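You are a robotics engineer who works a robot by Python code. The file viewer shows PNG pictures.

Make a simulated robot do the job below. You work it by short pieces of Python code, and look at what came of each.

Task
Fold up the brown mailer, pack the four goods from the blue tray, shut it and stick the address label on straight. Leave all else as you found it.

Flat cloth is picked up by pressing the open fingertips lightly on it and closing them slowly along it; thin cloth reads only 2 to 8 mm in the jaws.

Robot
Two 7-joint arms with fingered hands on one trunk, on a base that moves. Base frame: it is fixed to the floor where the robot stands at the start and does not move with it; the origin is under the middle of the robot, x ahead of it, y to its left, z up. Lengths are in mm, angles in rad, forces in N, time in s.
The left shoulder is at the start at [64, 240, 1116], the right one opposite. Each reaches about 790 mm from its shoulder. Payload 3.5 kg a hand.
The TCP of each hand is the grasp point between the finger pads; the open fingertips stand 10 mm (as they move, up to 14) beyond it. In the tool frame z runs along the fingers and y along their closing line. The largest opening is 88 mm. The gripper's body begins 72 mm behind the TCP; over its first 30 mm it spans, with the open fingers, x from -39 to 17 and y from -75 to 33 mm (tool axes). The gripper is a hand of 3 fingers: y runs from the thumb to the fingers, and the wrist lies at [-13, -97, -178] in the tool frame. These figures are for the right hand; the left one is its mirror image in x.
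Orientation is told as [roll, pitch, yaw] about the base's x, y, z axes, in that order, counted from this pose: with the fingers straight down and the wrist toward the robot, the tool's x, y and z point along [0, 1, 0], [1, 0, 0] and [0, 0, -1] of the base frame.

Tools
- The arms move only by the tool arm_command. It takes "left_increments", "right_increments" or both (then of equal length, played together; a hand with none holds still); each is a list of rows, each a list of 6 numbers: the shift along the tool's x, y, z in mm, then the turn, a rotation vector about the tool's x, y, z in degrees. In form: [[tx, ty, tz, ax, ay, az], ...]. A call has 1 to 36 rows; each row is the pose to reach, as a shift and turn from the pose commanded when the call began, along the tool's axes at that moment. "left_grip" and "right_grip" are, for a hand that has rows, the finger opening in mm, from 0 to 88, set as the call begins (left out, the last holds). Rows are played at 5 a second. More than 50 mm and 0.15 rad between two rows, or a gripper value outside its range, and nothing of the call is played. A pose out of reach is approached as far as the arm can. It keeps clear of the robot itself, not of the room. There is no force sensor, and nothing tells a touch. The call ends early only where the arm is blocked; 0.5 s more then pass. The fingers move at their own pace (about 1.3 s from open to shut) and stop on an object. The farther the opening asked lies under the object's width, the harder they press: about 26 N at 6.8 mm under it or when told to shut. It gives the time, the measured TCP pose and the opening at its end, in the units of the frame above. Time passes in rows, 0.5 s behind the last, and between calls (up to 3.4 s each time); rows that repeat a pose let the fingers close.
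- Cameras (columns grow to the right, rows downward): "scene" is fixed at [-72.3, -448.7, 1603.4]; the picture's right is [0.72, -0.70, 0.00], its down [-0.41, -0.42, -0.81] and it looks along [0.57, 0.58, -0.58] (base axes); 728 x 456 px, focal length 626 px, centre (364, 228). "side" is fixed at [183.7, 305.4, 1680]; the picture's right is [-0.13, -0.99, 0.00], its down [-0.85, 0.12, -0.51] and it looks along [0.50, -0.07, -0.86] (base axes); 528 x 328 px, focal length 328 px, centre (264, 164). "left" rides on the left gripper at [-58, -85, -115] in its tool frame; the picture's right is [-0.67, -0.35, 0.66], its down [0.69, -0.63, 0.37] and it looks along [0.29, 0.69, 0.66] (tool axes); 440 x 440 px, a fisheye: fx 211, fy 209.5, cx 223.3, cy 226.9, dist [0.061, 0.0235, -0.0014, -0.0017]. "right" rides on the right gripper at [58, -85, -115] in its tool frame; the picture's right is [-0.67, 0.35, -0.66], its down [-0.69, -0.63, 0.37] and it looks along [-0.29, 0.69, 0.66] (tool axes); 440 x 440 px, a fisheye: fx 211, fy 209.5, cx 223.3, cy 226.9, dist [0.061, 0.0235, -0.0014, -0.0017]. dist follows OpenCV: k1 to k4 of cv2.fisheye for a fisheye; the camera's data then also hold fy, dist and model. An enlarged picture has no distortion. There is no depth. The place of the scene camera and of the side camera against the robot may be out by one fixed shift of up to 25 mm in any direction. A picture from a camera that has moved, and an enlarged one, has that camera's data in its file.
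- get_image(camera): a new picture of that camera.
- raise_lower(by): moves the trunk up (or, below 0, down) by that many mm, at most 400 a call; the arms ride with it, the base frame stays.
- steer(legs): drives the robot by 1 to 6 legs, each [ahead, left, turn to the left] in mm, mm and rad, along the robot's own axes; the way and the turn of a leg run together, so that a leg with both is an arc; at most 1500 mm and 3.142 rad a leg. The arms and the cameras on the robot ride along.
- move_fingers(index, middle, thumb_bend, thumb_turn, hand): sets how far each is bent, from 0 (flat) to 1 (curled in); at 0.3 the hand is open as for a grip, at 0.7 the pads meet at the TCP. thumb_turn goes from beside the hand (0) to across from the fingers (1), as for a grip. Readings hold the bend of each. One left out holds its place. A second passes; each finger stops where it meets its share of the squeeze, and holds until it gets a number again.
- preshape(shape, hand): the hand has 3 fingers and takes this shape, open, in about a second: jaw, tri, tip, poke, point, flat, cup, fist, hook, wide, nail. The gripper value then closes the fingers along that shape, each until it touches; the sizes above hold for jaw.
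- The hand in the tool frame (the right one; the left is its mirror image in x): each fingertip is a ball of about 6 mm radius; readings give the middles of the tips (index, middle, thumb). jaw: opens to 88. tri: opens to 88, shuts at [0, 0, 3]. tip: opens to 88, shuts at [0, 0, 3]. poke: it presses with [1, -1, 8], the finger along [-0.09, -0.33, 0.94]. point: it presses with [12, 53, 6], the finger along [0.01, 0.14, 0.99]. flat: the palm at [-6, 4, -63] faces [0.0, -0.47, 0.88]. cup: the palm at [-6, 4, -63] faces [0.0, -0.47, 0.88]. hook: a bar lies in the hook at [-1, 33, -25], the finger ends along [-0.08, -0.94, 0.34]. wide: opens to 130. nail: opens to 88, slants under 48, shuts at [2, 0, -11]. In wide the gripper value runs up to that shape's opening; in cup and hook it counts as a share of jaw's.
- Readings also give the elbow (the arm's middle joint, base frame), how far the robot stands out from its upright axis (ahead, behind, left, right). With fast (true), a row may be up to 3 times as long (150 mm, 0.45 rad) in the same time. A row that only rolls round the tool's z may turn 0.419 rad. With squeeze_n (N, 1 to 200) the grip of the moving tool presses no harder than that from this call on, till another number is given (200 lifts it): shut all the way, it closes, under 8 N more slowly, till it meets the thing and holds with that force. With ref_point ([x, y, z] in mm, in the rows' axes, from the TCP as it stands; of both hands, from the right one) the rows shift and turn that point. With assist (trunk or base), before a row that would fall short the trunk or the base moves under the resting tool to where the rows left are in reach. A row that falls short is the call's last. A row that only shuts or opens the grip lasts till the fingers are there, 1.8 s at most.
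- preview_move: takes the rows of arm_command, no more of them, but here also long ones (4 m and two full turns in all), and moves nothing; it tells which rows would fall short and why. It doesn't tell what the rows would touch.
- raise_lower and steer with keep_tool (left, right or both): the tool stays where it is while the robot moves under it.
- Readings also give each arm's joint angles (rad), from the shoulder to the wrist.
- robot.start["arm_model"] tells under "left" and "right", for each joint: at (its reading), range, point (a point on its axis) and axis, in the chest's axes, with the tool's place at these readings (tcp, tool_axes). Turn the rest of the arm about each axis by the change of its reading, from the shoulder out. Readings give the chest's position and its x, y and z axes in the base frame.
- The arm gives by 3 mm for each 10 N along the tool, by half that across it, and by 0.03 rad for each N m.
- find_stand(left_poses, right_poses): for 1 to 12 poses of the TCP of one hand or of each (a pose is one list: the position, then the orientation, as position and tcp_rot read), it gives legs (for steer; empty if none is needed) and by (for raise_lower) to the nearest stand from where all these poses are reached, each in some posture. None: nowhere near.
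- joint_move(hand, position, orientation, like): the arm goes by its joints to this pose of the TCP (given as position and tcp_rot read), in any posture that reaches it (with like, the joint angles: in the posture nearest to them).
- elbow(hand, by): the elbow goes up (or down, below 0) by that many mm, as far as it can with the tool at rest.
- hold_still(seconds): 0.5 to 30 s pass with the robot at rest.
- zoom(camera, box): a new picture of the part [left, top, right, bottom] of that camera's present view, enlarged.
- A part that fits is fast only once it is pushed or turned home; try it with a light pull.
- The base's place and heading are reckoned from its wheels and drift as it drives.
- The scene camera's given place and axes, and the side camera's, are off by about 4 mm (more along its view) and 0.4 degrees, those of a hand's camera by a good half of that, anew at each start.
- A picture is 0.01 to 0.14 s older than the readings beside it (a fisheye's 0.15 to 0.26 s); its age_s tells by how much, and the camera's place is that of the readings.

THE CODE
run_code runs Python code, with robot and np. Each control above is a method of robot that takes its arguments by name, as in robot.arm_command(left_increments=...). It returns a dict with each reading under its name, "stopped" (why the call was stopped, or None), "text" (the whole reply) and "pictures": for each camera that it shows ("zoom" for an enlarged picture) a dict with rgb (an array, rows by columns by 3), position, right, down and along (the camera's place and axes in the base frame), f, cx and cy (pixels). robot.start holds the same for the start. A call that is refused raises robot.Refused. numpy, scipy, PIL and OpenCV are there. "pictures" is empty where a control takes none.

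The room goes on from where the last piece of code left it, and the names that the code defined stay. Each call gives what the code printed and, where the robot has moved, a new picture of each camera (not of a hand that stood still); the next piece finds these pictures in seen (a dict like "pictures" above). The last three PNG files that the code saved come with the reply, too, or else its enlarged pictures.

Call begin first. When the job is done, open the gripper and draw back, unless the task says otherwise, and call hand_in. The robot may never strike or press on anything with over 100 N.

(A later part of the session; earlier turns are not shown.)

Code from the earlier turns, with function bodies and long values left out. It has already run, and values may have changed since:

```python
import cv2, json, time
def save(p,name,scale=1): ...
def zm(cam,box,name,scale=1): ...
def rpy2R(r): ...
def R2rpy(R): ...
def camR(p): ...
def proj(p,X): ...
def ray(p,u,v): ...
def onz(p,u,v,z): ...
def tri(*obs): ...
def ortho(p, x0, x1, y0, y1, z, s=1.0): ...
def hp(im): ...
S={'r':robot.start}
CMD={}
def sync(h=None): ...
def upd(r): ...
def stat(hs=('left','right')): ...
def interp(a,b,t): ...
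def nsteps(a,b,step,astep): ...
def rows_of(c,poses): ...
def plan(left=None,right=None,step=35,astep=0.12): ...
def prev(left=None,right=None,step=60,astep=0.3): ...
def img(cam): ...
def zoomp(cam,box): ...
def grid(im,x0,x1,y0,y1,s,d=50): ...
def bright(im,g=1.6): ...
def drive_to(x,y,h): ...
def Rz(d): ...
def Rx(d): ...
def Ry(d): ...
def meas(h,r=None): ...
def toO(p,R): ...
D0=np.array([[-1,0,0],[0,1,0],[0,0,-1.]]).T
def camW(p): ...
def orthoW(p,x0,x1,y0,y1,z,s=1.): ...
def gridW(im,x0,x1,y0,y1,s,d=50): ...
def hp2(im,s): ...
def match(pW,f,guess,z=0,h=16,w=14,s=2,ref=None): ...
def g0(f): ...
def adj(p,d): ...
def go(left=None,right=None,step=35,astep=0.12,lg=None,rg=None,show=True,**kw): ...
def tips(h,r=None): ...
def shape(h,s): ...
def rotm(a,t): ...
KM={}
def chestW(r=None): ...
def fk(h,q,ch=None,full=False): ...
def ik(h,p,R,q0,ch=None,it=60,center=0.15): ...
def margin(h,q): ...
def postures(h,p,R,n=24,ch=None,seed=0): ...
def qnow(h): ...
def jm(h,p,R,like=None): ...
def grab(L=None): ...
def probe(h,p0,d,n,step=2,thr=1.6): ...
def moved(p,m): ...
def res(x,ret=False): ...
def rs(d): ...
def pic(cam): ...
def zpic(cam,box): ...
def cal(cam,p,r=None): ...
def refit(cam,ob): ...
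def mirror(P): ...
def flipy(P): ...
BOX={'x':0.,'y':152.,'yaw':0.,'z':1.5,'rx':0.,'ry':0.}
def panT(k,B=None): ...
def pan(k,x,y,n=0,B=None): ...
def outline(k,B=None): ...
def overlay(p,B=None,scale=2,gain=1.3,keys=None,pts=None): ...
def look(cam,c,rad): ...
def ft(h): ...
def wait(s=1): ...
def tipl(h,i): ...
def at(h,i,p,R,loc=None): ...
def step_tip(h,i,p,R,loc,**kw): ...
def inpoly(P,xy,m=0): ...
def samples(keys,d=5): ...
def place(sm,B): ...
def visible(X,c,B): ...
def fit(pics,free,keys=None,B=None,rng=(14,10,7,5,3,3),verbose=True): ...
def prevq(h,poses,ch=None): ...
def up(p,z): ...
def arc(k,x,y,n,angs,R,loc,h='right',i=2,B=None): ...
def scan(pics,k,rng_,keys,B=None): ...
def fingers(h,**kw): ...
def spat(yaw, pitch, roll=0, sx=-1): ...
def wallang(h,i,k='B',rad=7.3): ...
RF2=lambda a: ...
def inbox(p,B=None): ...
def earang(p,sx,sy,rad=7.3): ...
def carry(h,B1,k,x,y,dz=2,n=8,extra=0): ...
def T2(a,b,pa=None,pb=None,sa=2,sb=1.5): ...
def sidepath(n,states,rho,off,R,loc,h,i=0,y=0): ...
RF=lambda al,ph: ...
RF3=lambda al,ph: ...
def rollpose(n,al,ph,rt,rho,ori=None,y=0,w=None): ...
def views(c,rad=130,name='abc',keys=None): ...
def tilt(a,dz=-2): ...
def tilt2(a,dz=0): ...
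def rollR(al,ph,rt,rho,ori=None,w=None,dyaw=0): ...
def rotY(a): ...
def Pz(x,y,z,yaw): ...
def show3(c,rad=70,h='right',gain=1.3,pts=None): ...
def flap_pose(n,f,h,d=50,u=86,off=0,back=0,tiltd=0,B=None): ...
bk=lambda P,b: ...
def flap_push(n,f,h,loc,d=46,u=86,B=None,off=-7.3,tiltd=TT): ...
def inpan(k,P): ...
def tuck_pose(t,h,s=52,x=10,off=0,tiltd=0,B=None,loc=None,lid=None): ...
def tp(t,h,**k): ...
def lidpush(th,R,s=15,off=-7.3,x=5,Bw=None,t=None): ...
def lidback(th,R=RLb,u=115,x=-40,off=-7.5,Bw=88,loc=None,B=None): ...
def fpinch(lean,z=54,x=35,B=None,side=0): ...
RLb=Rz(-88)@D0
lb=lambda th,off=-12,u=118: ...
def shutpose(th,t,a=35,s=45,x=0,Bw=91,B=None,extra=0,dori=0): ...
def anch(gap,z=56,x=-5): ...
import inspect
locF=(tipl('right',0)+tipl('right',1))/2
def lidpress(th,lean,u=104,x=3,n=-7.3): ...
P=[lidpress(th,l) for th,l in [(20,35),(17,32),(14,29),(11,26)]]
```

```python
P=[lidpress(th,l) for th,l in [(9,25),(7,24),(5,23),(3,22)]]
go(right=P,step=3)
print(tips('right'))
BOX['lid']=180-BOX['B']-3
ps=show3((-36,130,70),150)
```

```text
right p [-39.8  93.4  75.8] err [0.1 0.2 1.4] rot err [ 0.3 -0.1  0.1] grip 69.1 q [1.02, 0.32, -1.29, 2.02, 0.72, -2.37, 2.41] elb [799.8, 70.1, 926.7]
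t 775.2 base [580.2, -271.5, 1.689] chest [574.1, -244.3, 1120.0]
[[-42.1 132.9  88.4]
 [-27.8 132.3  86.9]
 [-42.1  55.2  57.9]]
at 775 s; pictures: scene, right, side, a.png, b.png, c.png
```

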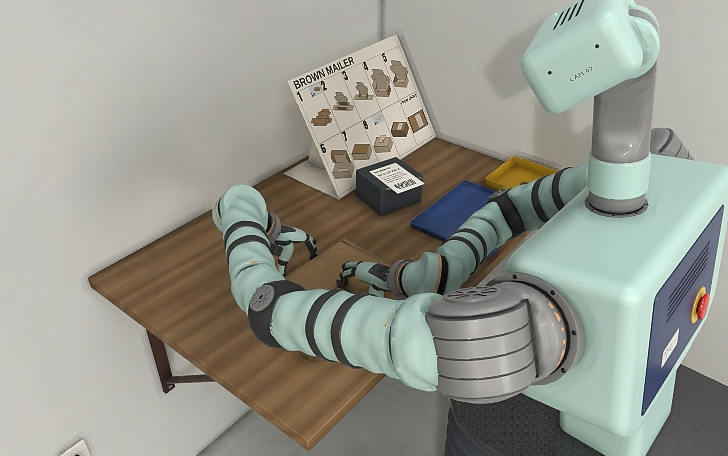

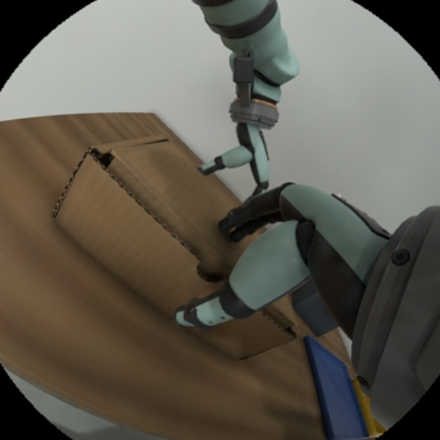

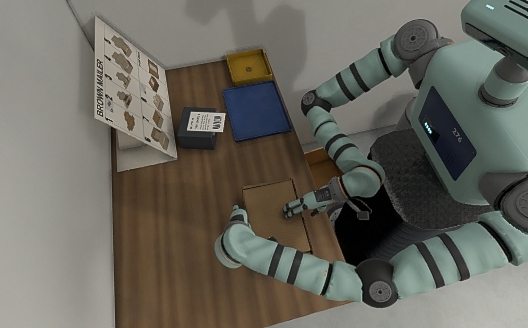

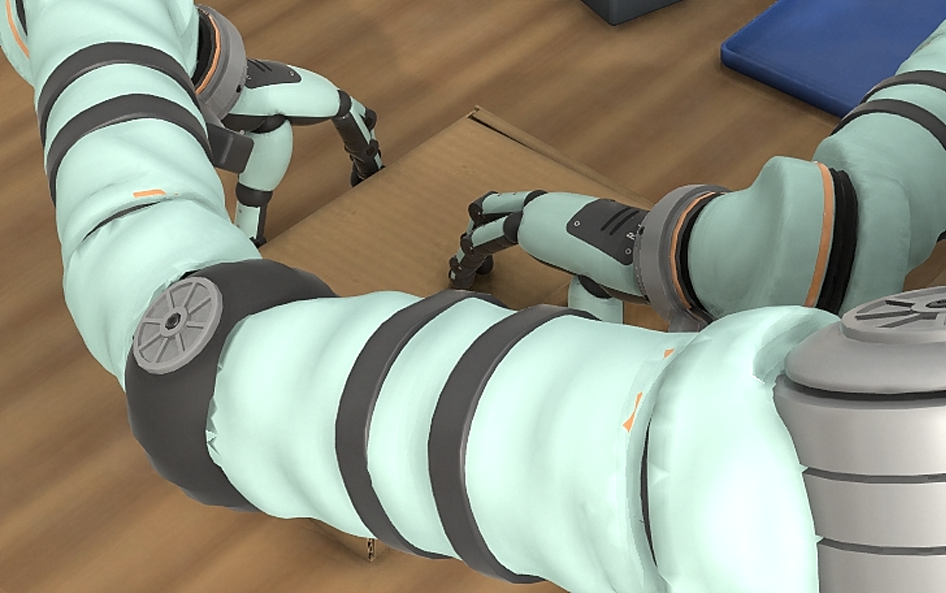

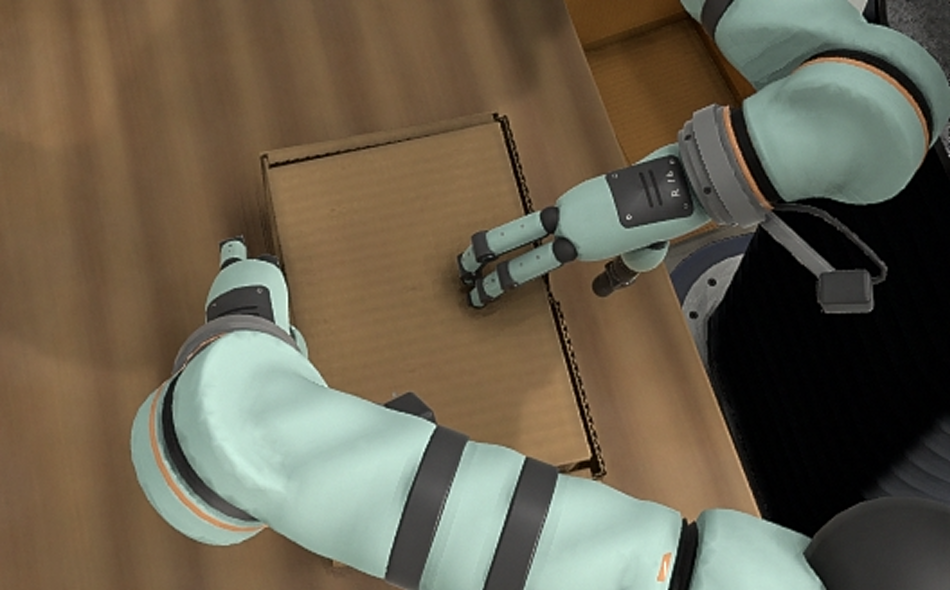

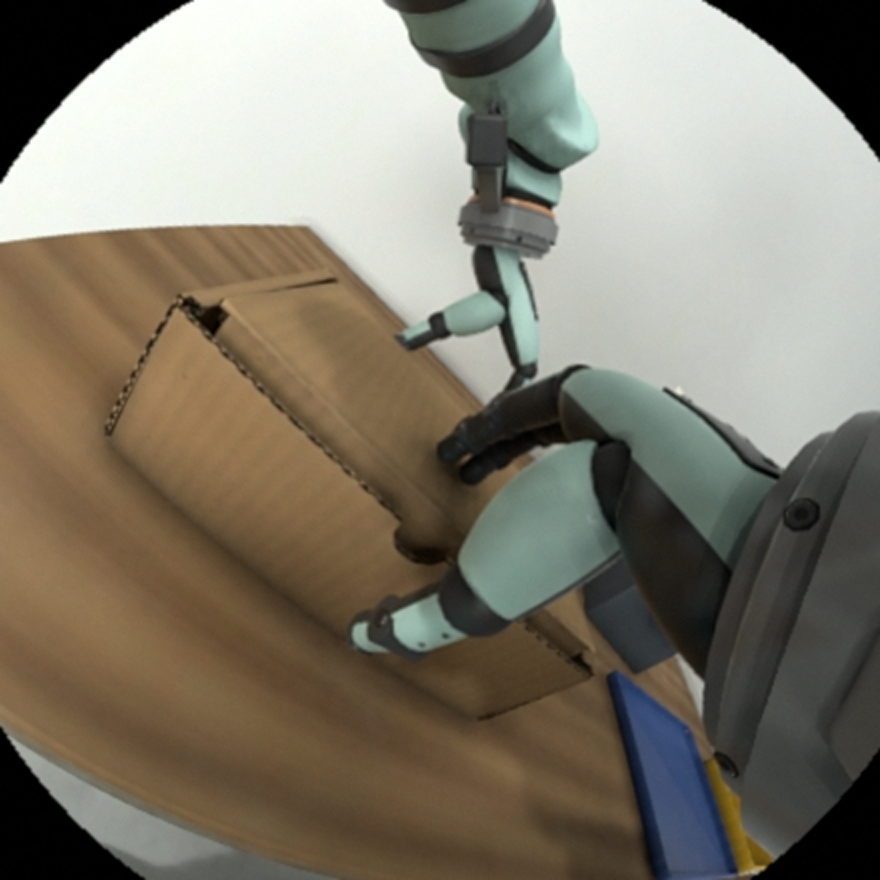

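```python
for th in (1.5,0,-1.2):
    go(right=lidpress(th,22),step=2)
    print(th,tips('right')[:2].tolist(), S['r']['right_fingertips'])
    e=meas('right')[0]-CMD['right'][0]
    if e[2]>4.5: break
BOX['lid']=180-BOX['B']
ps=show3((-36,130,70),150)
```

```text
right p [-39.8  93.1  72.2] err [0.2 0.2 0.5] rot err [ 0.1 -0.   0.1] grip 68.1 q [1.02, 0.32, -1.3, 2.02, 0.72, -2.37, 2.41] elb [800.9, 69.9, 927.3]
t 776.1 base [580.2, -271.5, 1.689] chest [573.9, -244.2, 1120.0]
1.5 [[-43.26273558424176, 132.7163208931819, 85.02387594044328], [-28.870859631057055, 132.14204313475864, 86.12119613269546]] [[5.9, 41.3, 2.9], [-8.5, 42.0, 2.0], [-0.1, -42.2, 2.0]]
right p [-39.5  91.1  68.1] err [ 0.5 -1.6 -0.9] rot err [ 0.3 -0.1  0.3] grip 69.6 q [1.02, 0.32, -1.31, 2.02, 0.71, -2.35, 2.41] elb [800.0, 68.3, 927.1]
t 777.0 base [580.2, -271.5, 1.689] chest [573.9, -244.5, 1120.0]
0 [[-42.420855003455905, 130.62622487049617, 80.85337609357245], [-28.118139986849815, 130.2510089082449, 80.29520395576671]] [[5.2, 41.2, 3.1], [-9.1, 41.4, 3.8], [-0.1, -42.2, 2.0]]
right p [-38.7  94.   66.7] err [ 1.3  1.5 -0.1] rot err [0.3 0.  0.2] grip 70.9 q [1.02, 0.32, -1.31, 2.01, 0.7, -2.35, 2.41] elb [800.0, 68.3, 927.1]
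t 777.7 base [580.2, -271.5, 1.689] chest [574.0, -244.4, 1120.0]
-1.2 [[-41.996957584753034, 134.5135444291939, 78.76666205231574], [-27.498993070549297, 132.3783461656958, 78.66689572310578]] [[5.7, 41.8, 4.1], [-8.9, 40.6, 3.7], [-0.1, -42.2, 2.0]]
at 778 s; pictures: scene, right, side, a.png, b.png, c.png
```

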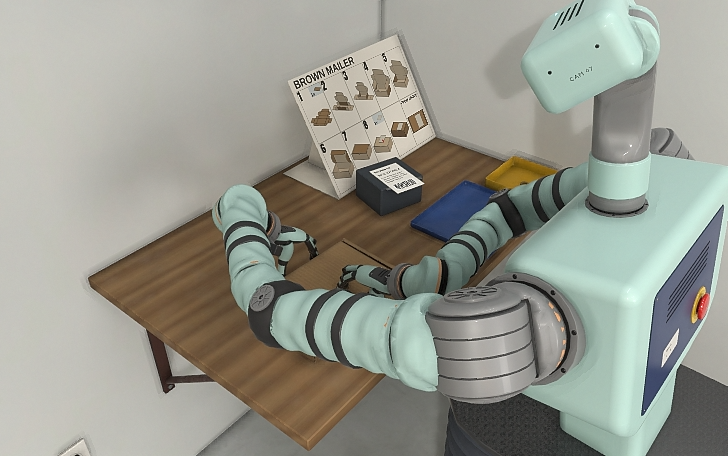

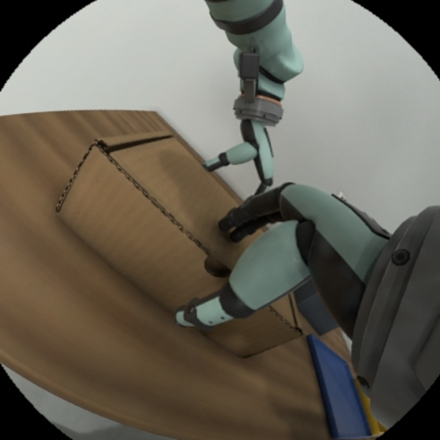

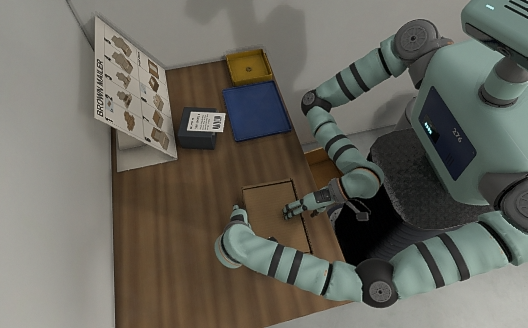

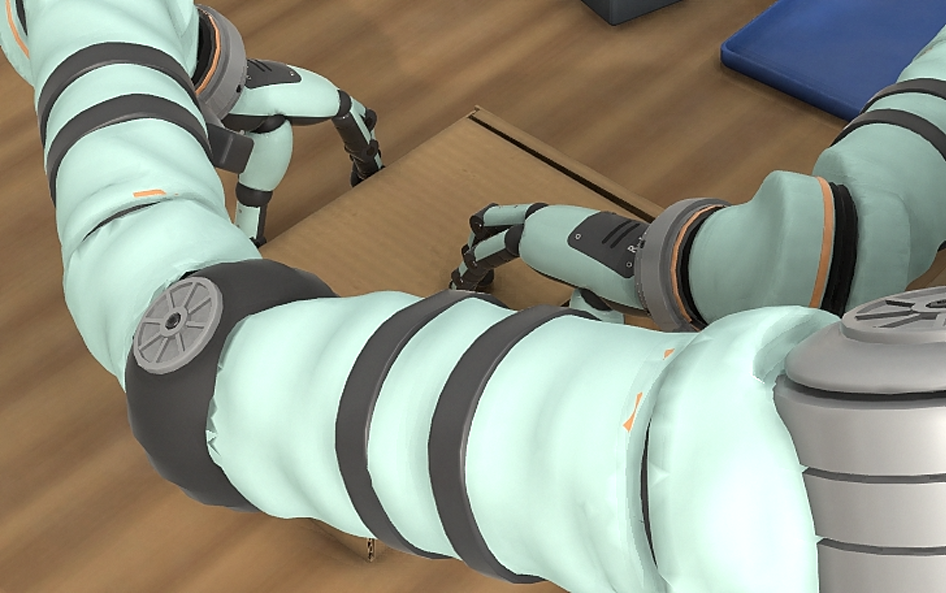

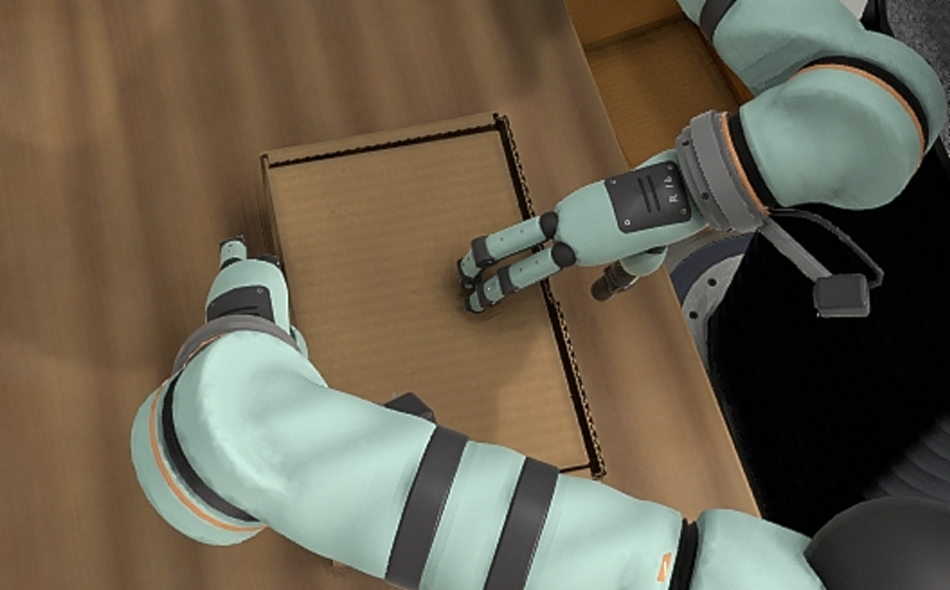

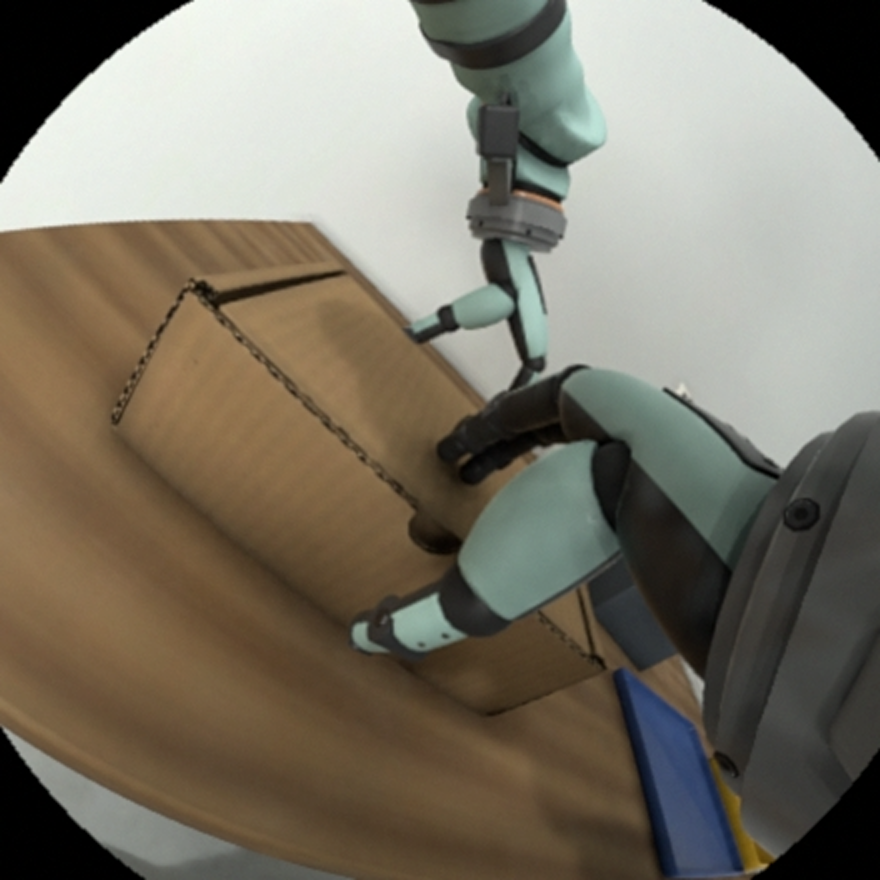

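```python
p,R=CMD['right']
go(right=[(p+[0,0,6],R),(p+[0,0,14],R)],step=2.5,show=False)
go(right=(p+[0,-10,45],R),step=10)
go(left=[anch(18),anch(18,130)],step=20)
go(left=(np.array([-250,235,200.]),RLb))
ps=views((-36,160,60),150,keys=[])
```

```text
right p [-39.3  83.2 111.7] err [ 0.7  0.6 -0.1] rot err [0.1 0.2 0.2] grip 71.1 q [0.98, 0.27, -1.18, 2.11, 0.81, -2.55, 2.39] elb [794.0, 61.4, 914.7]
t 780.7 base [580.2, -271.5, 1.689] chest [573.7, -244.3, 1119.5]
left p [-32.1 266.6 131.8] err [1.7 2.9 1.8] rot err [ 0.1 -0.3  0.3] grip 80.1 q [1.41, 0.39, -0.73, 0.79, 2.11, -1.69, -0.47] elb [282.9, 73.4, 1052.4]
t 782.1 base [580.2, -271.5, 1.689] chest [573.6, -244.3, 1119.5]
left p [-248.4  236.2  199.1] err [ 1.6  1.2 -0.9] rot err [ 0.1 -0.1  0.4] grip 80.1 q [1.17, 0.98, -0.58, 1.3, 2.38, -1.84, -0.42] elb [119.2, -11.8, 1069.4]
t 784.5 base [580.2, -271.5, 1.689] chest [574.8, -245.0, 1120.2]
at 785 s; pictures: scene, right, left, side, a.png, b.png, c.png
```

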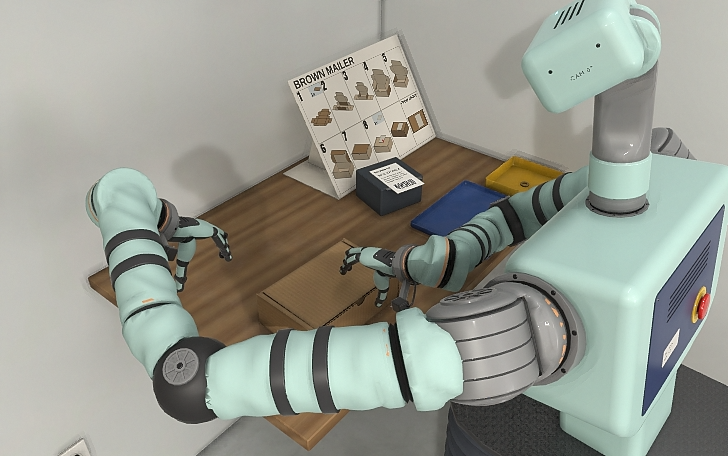

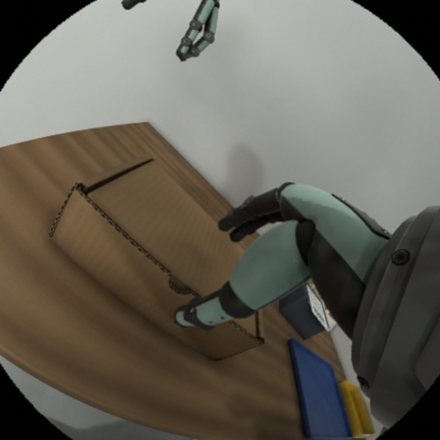

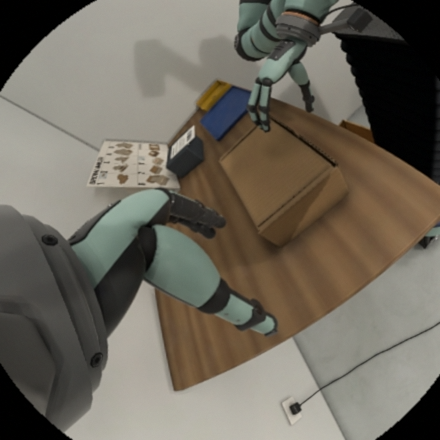

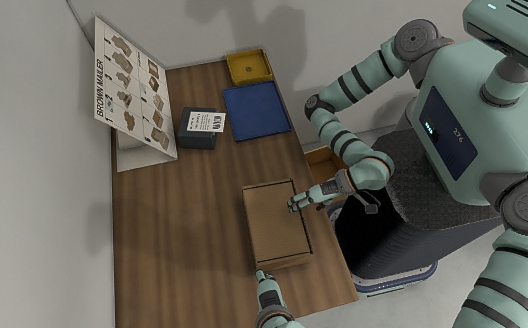

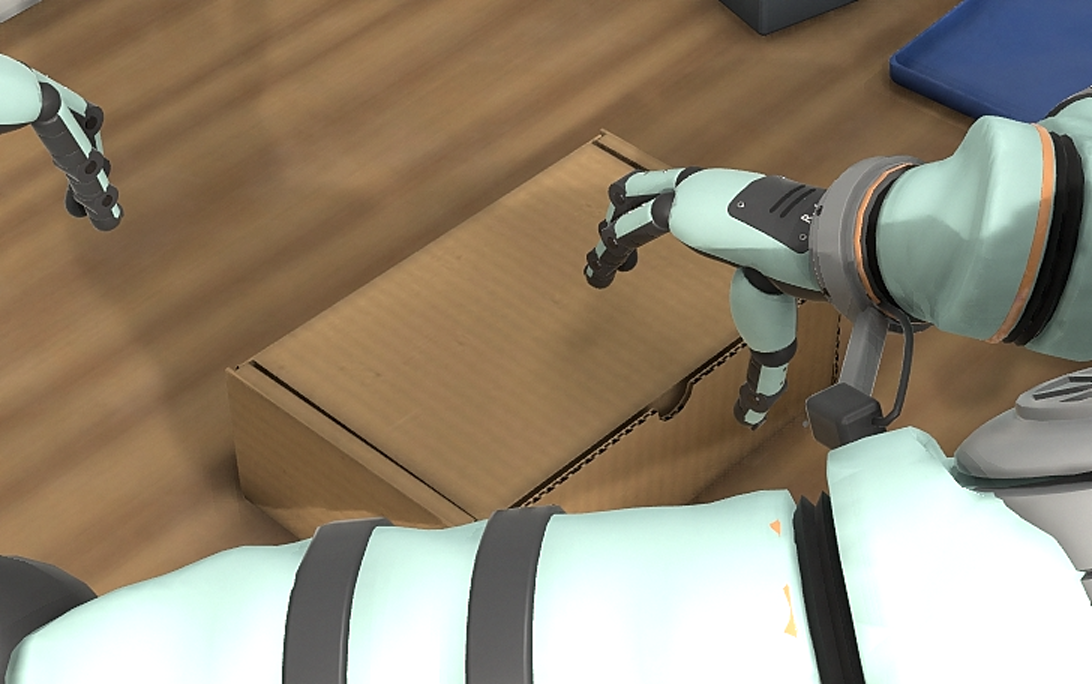

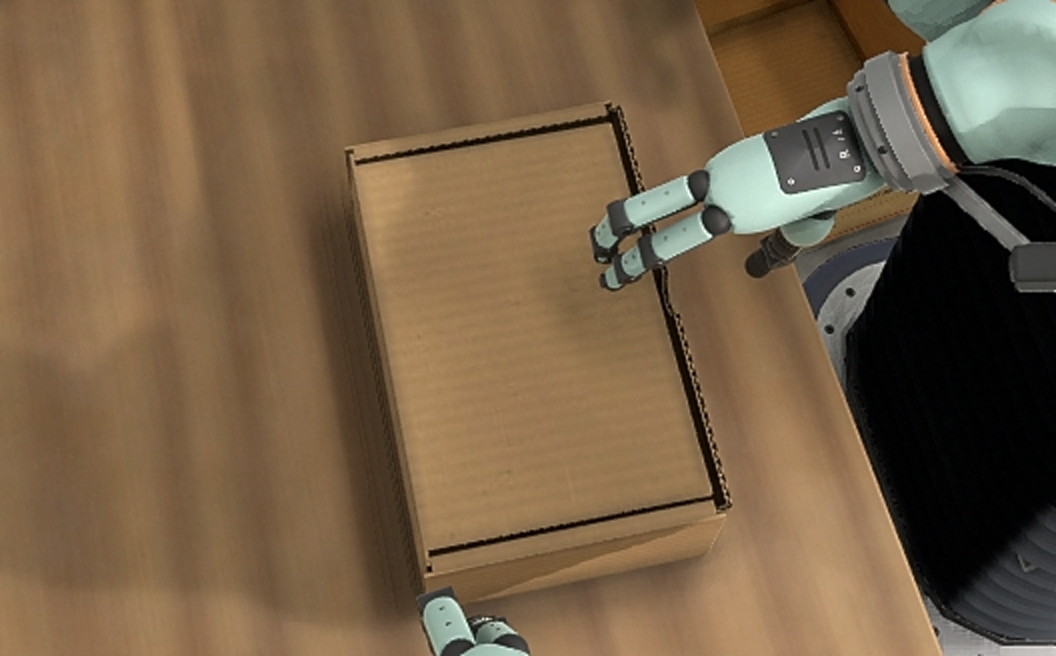

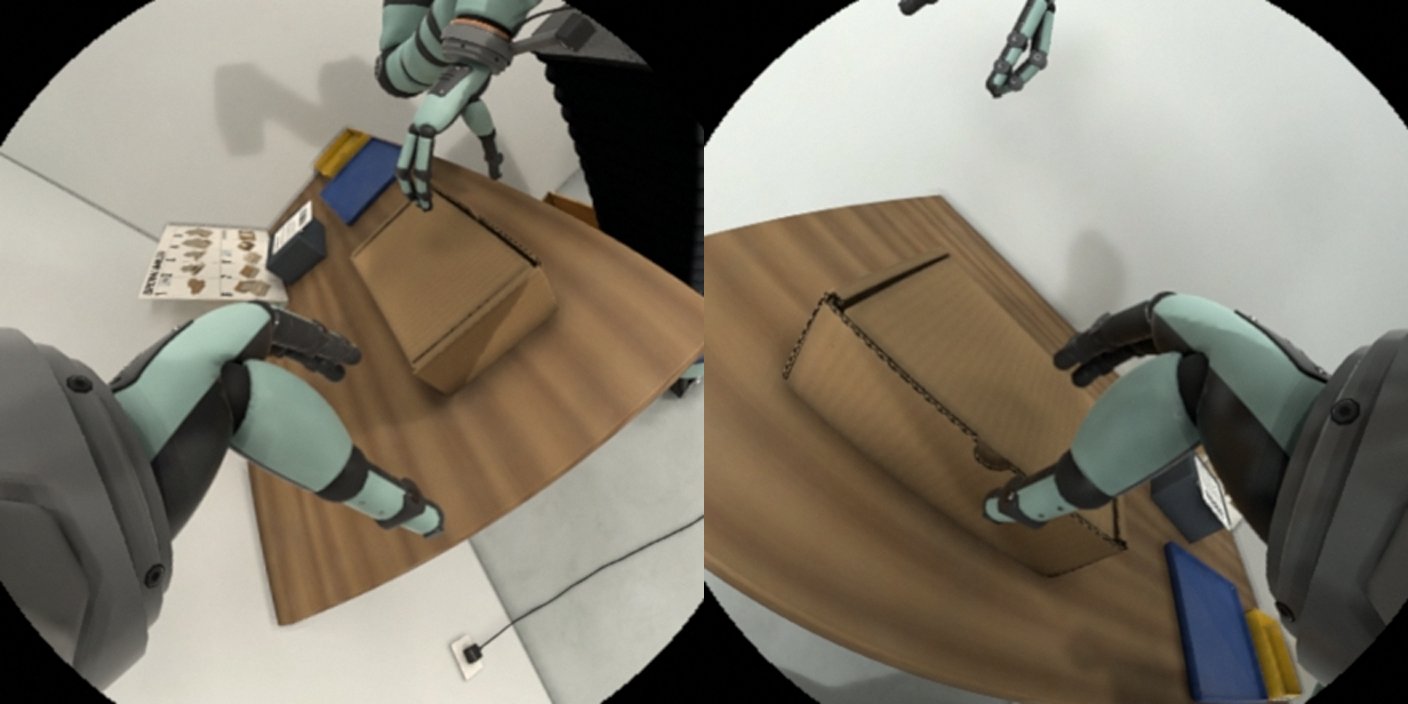

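```python
pR=pic('right')
go(right=(np.array([150,110,200.]),Rx(15)@D0))
pc=look('scene',(-36,160,50),140); ps_=look('side',(-36,160,50),160); pl=pic('left'); pr=pic('right')
BOX['lid']=91; BOX['tuck']=90
fit([pc,ps_,pl,pR],['x','y','yaw','F','B','lid'],keys=['base','F','B','lid','oR','oL','sR','sL'],rng=(6,4,3,3))
save(overlay(ps_,keys=['F','lid']),'a.png'); save(overlay(pR,keys=['F','lid'],scale=2.2),'b.png')
pz=look('side',(340,290,70),110); save(bright(pz['rgb'],1.2),'c.png',2)
```

```text
right p [151.3 108.9 200.4] err [ 1.3 -1.1  0.4] rot err [-0.3 -0.   0.1] grip 71.1 q [0.92, 0.98, -0.65, 2.48, 1.24, -2.12, 1.95] elb [987.2, 53.7, 1011.8]
t 786.4 base [580.2, -271.5, 1.689] chest [575.7, -244.3, 1120.2]
fit {'x': -35.6, 'y': 163.6, 'yaw': -3.4, 'F': 87.4, 'B': 90.7, 'lid': 90.8} n 1980 med 0.73
at 786 s; pictures: scene, right, side, a.png, b.png, c.png
```

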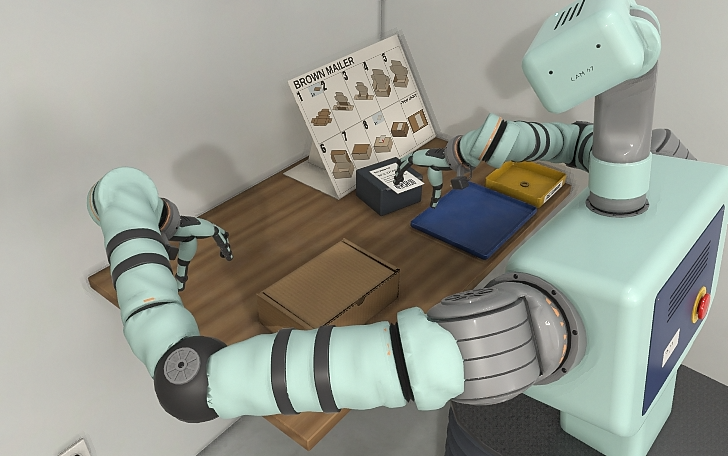

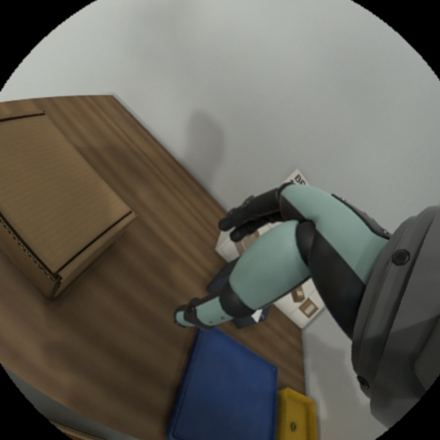

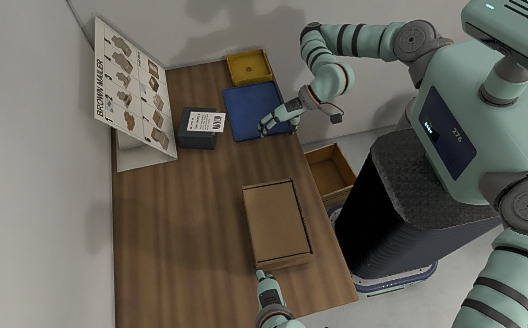

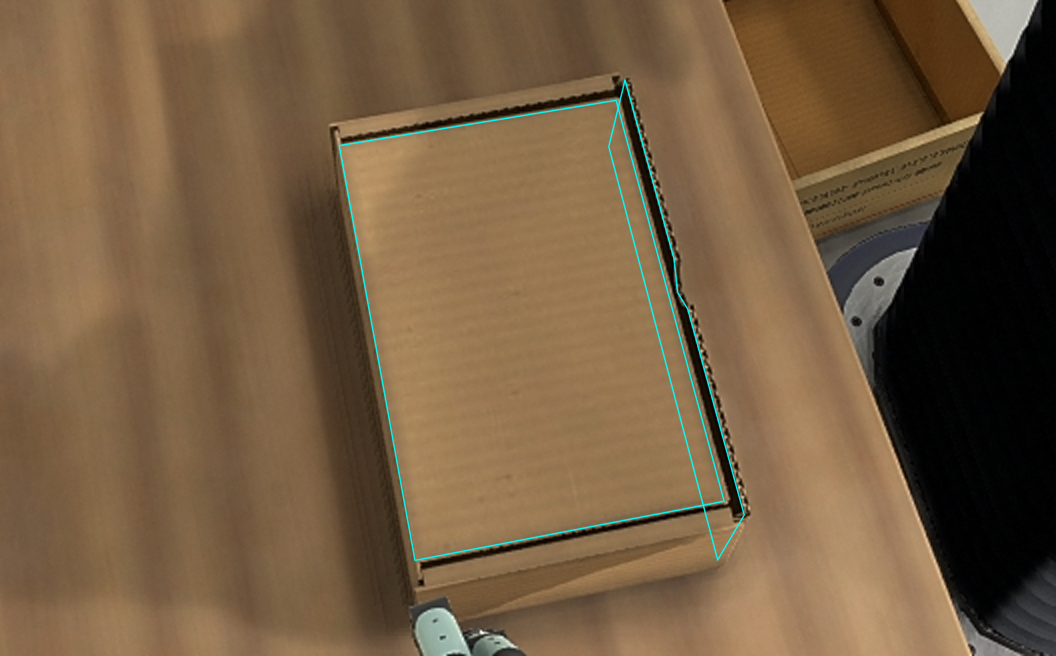

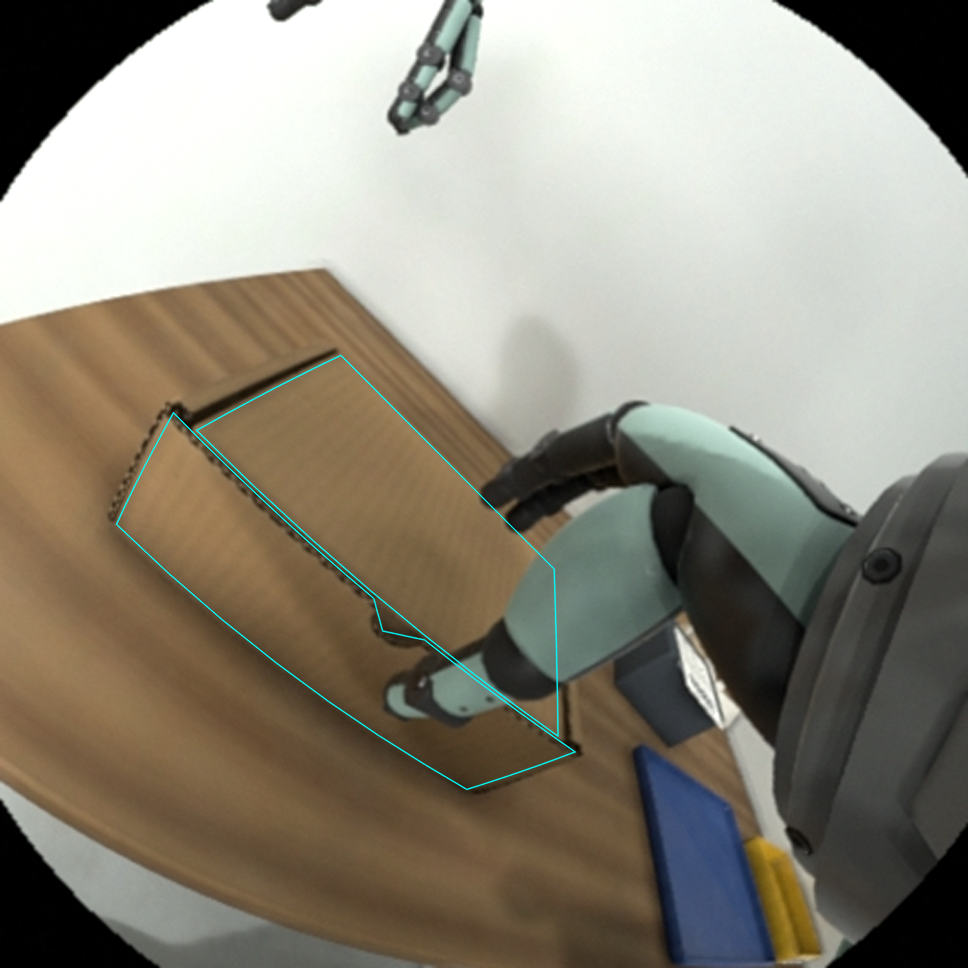

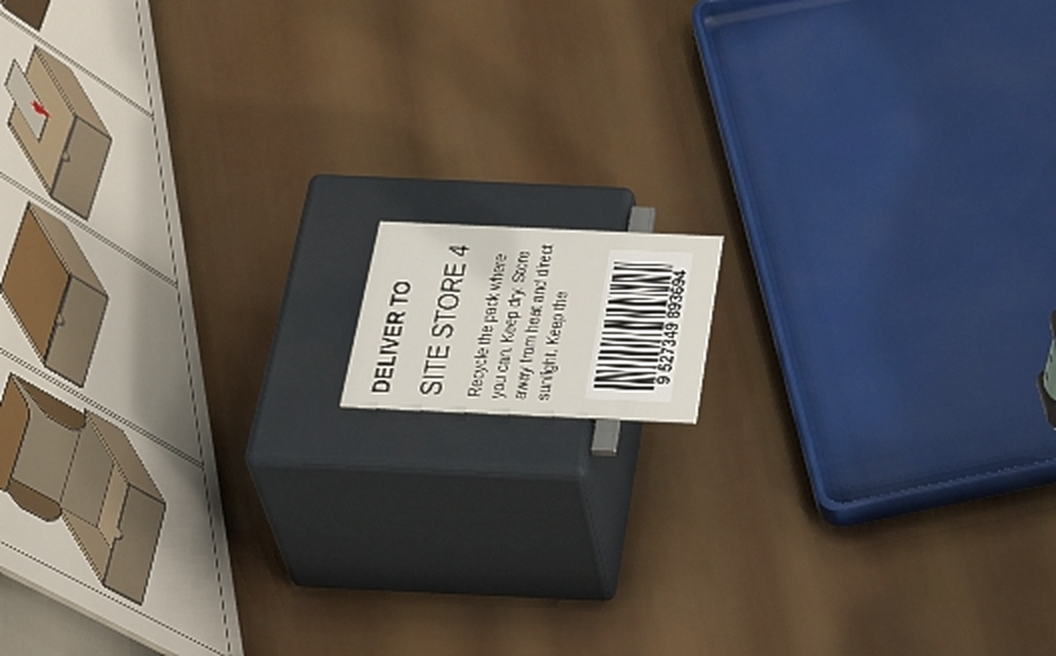

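```python
go(right=(np.array([170,40,170.]),Rx(40)@D0))
z1=zpic('scene',[340,100,440,163]); save(bright(z1['rgb'],1.2),'a.png',1.6)
z2=zpic('scene',[345,148,445,220]); save(bright(z2['rgb'],1.2),'b.png',1.6)
z3=pic('right'); save(bright(z3['rgb'],1.3),'c.png',2)
print(z2['rgb'].shape)
```

```text
NOTE: ['right hand out of reach, approached as far as the arm can: row 1 (row 1: joint 4 at its end (1 is at the shoulder); short by 9.0 mm and 0.052 rad)']
right p [153.  101.  195.4] err [-17.   61.   25.4] rot err [-21.7  -0.1   0.3] grip 71.1 q [0.58, 0.45, -0.28, 2.52, 1.0, -2.37, 1.49] elb [894.3, -10.5, 871.1]
t 787.1 base [580.2, -271.5, 1.689] chest [573.3, -245.6, 1120.4]
(456, 728, 3)
at 787 s; pictures: scene, right, side, a.png, b.png, c.png
```

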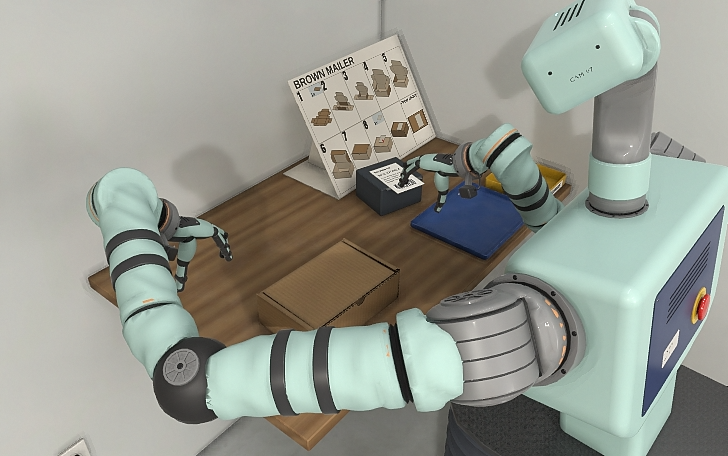

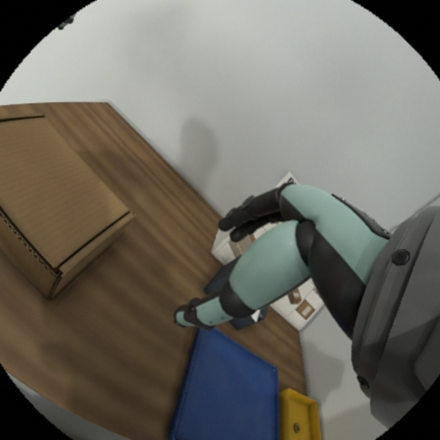

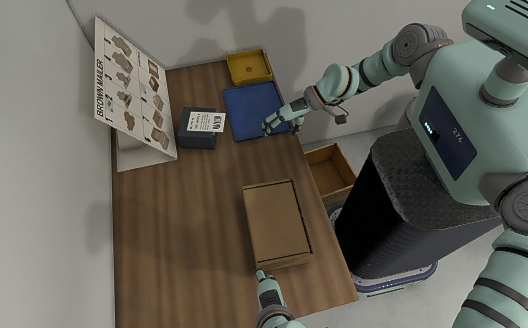

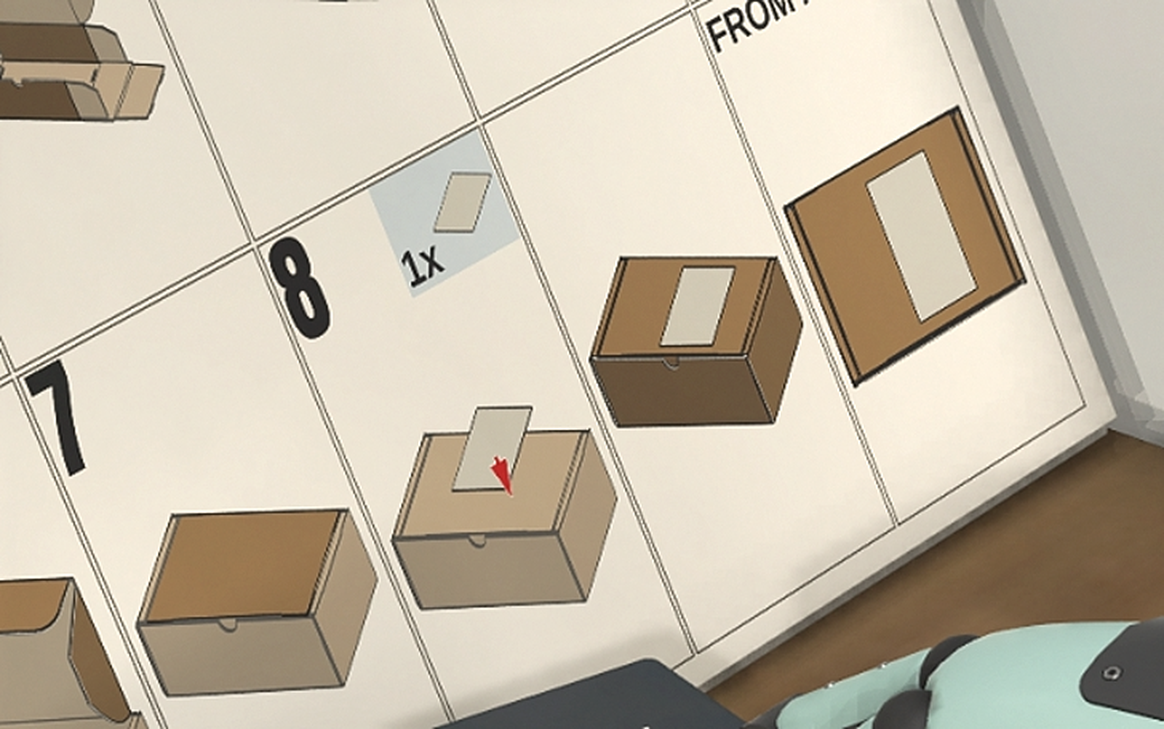

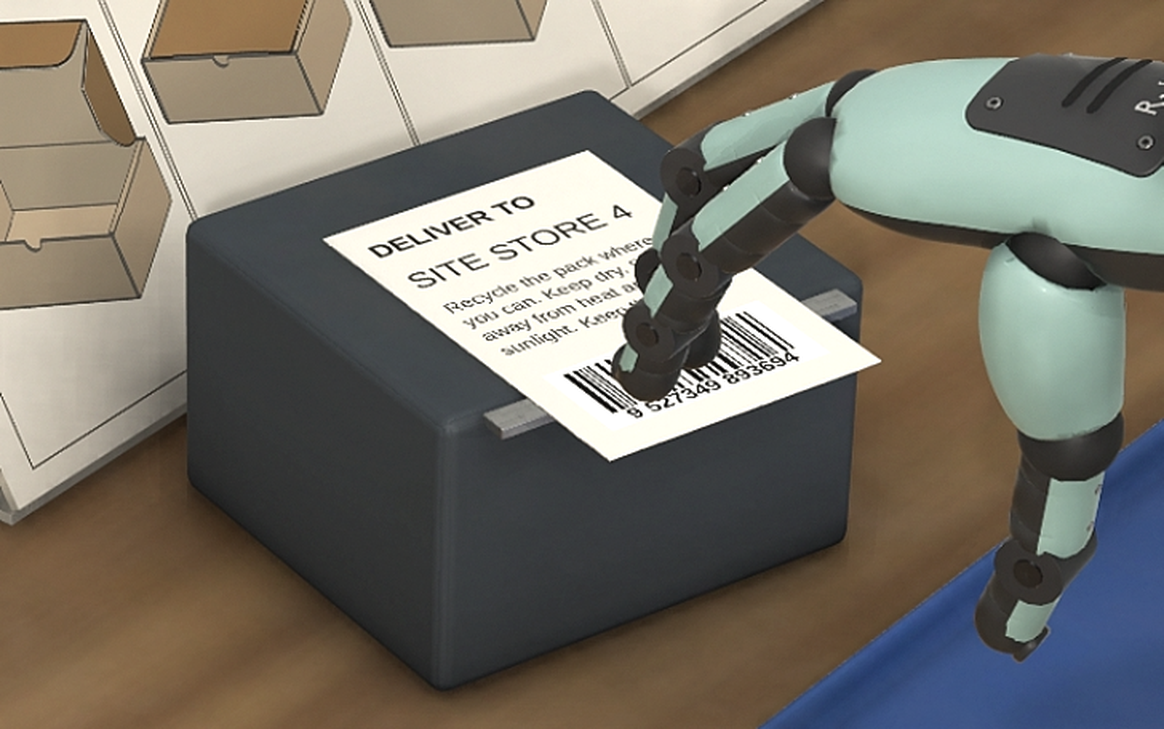

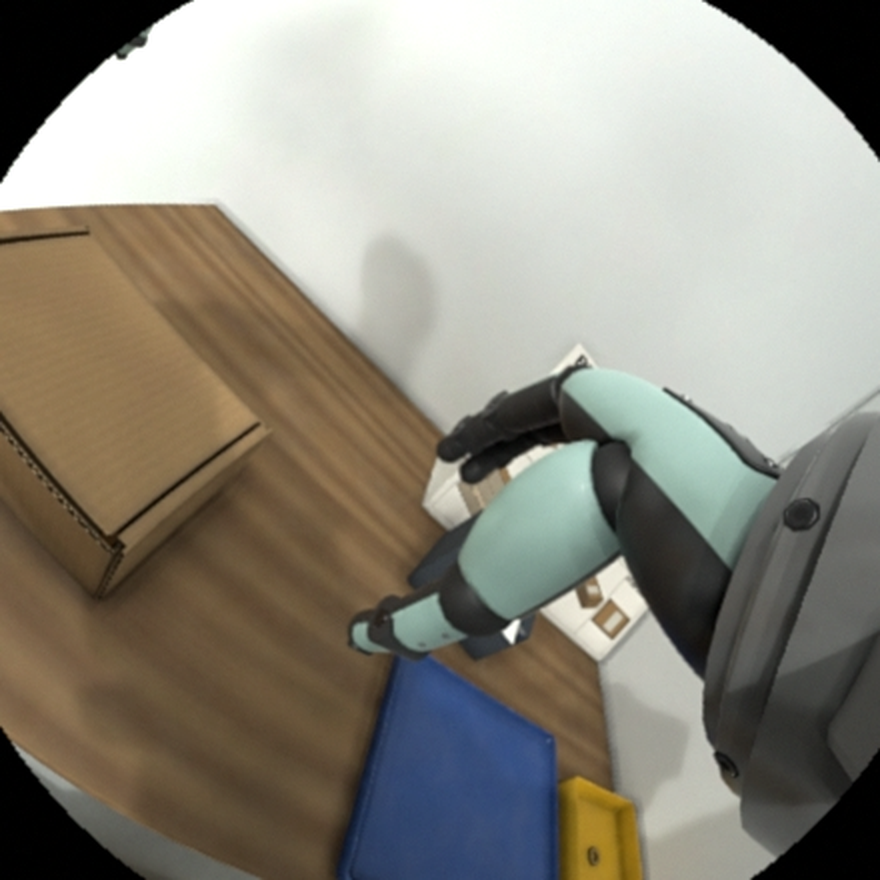

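```python
H=cv2.getPerspectiveTransform(np.float32([(785,206),(958,106),(1025,282),(854,386)]),np.float32([(-114.8,72.8),(114.8,72.8),(114.8,-72.8),(-114.8,-72.8)]))
L=cv2.perspectiveTransform(np.float32([[(866,183),(923,150),(977,288),(921,323)]]),H)[0]; print(L, L.mean(0))
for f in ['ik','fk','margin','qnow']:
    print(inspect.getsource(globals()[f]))
for h in ('left','right'):
    m=robot.start['arm_model'][h]
    print(h,[ (j['range']) for j in (m['joints'] if isinstance(m,dict) and 'joints' in m else m)] if True else '')
```

```text
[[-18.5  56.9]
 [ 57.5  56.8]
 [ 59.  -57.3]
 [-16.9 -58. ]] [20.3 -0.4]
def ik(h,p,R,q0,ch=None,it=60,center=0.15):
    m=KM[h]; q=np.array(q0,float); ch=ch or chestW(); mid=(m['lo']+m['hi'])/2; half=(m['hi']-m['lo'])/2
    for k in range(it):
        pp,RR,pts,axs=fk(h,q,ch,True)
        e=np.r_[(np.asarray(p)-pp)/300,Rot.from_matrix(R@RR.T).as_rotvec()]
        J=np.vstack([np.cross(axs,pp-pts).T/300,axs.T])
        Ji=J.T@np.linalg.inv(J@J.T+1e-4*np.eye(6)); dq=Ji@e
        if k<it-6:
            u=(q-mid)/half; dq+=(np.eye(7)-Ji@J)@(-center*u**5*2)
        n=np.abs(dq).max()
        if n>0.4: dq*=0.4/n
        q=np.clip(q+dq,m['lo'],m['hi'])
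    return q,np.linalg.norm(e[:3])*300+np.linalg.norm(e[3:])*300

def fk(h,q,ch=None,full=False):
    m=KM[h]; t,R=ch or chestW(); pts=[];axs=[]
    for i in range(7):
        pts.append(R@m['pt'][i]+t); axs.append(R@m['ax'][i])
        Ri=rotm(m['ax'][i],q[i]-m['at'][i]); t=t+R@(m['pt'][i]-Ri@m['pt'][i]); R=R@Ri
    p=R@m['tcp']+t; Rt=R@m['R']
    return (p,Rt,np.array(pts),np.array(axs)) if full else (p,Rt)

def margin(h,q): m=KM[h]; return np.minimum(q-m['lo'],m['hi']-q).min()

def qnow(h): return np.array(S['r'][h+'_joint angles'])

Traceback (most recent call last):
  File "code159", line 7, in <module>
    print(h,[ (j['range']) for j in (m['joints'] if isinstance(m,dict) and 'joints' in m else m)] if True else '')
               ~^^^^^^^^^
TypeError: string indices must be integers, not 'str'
at 787 s; pictures: none, as the robot has not moved
```

```python
for h in KM: print(h,KM[h]['lo'],KM[h]['hi'])
rng_=np.random.default_rng(0)
def sols(h,p,R,n=30,ch=None):
    m=KM[h]; out=[]
    for i in range(n):
        q,e=ik(h,p,R,m['lo']+(m['hi']-m['lo'])*rng_.uniform(.1,.9,7),ch,it=60)
        if e<1 and not any(np.abs(q-o[1]).max()<0.5 for o in out): out.append((margin(h,q),q))
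    out.sort(key=lambda a:-a[0]); return out
def Rinv(yaw,tilt): return Rz(yaw)@Rx(90-tilt)@D0@Rz(180)
def Rnor(yaw,tilt): return Rz(yaw)@Rx(90-tilt)@D0
print(Rinv(-17.5,0))
for nm,p,R in [('pick inv',(326,243,75),Rinv(-17.5,0)),('place inv',(-18,115,100),Rinv(-3.4,15)),('pick nor',(326,243,75),Rnor(-17.5,28)),('place nor',(-18,115,100),Rnor(-3.4,25))]:
    for h in ('right','left'):
        ss=sols(h,np.array(p,float),R)
        print(nm,h)
        for m_,q in ss[:4]:
            pts=fk(h,q,None,True)[2]; print('   ',round(m_,2),np.round(q,2).tolist(),'elb',np.round(pts[3]),'wr',np.round(pts[5]))
```

```text
left [-1.2 -0.4 -2.6  0.  -2.9 -2.9 -3. ] [3.  2.6 2.6 2.5 2.9 2.9 3. ]
right [-1.2 -0.4 -2.6  0.  -2.9 -2.9 -3. ] [3.  2.6 2.6 2.5 2.9 2.9 3. ]
[[ 1.   0.   0.3]
 [-0.3 -0.   1. ]
 [ 0.  -1.  -0. ]]
pick inv right
    0.69 [0.51, 0.79, -0.48, 1.82, 0.47, -1.38, -1.69] elb [ 412. -166.  155.] wr [260.  77. 172.]
    0.67 [1.14, 1.17, -1.44, 1.85, 0.56, -1.25, -1.0] elb [450. -91. 308.] wr [260.  77. 172.]
    0.22 [0.4, 0.19, 0.07, 1.81, 2.64, 1.36, -0.03] elb [ 270. -192.   72.] wr [260.  77. 172.]
pick inv left
place inv right
    0.53 [1.69, 0.41, -1.7, 1.98, 1.33, -1.82, -0.45] elb [218.  33. 351.] wr [-39. -31. 240.]
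    0.33 [0.56, -0.07, -0.75, 1.96, 0.53, -2.34, -1.47] elb [ 164. -161.   83.] wr [-39. -31. 240.]
    0.28 [2.08, 0.28, -2.04, 1.97, -2.58, 1.37, 2.04] elb [149.  18. 451.] wr [-39. -31. 240.]
    0.27 [0.5, -0.14, -0.71, 1.95, 1.9, 2.28, -0.11] elb [ 148. -179.   80.] wr [-39. -31. 240.]
place inv left
    0.45 [1.59, 0.5, -1.64, 2.06, 1.27, -1.87, -0.53] elb [-275.   48.  330.] wr [-14. -32. 240.]
    0.41 [0.55, 0.0, -0.74, 2.03, 0.59, -2.33, -1.51] elb [-224. -145.   80.] wr [-14. -32. 240.]
    0.3 [0.46, -0.1, -0.67, 2.03, 1.95, 2.25, -0.18] elb [-199. -175.   73.] wr [-14. -32. 240.]
    0.19 [2.05, 0.36, -2.06, 2.05, -2.67, 1.38, 2.02] elb [-197.   37.  450.] wr [-14. -32. 240.]
pick nor right
    0.85 [0.33, 0.67, -0.45, 1.66, -0.95, -0.94, 2.07] elb [ 389. -215.  116.] wr [277.  46.  73.]
    0.85 [0.38, 0.76, -0.58, 1.66, 1.71, 1.06, -1.54] elb [ 408. -202.  135.] wr [277.  46.  73.]
    0.84 [0.7, 1.01, -1.12, 1.68, 1.79, 1.48, -1.46] elb [ 444. -143.  211.] wr [277.  46.  73.]
    0.59 [0.24, 0.19, 0.04, 1.65, -1.37, -0.35, 1.69] elb [ 273. -241.   61.] wr [277.  46.  73.]
pick nor left
place nor right
    0.51 [0.28, 0.11, -0.95, 1.81, -1.21, -1.24, 1.79] elb [ 224. -241.   56.] wr [-17. -88.  87.]
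    0.43 [0.18, 0.03, -0.86, 1.81, 1.2, 1.07, -1.98] elb [ 202. -270.   53.] wr [-17. -88.  87.]
    0.0 [2.08, -0.36, -2.56, 1.79, 1.91, -2.63, -2.04] elb [  3. -49. 371.] wr [-17. -88.  87.]
place nor left
    0.63 [0.31, 0.23, -0.97, 1.89, 1.32, 1.25, -2.02] elb [-301. -209.   60.] wr [-43. -86.  87.]
    0.52 [0.18, 0.12, -0.85, 1.88, -1.31, -1.03, 1.73] elb [-275. -251.   53.] wr [-43. -86.  87.]
    0.14 [-0.15, -0.27, -0.56, 1.86, 0.86, 0.43, -1.52] elb [-172. -342.   75.] wr [-43. -86.  87.]
at 787 s; pictures: none, as the robot has not moved
```

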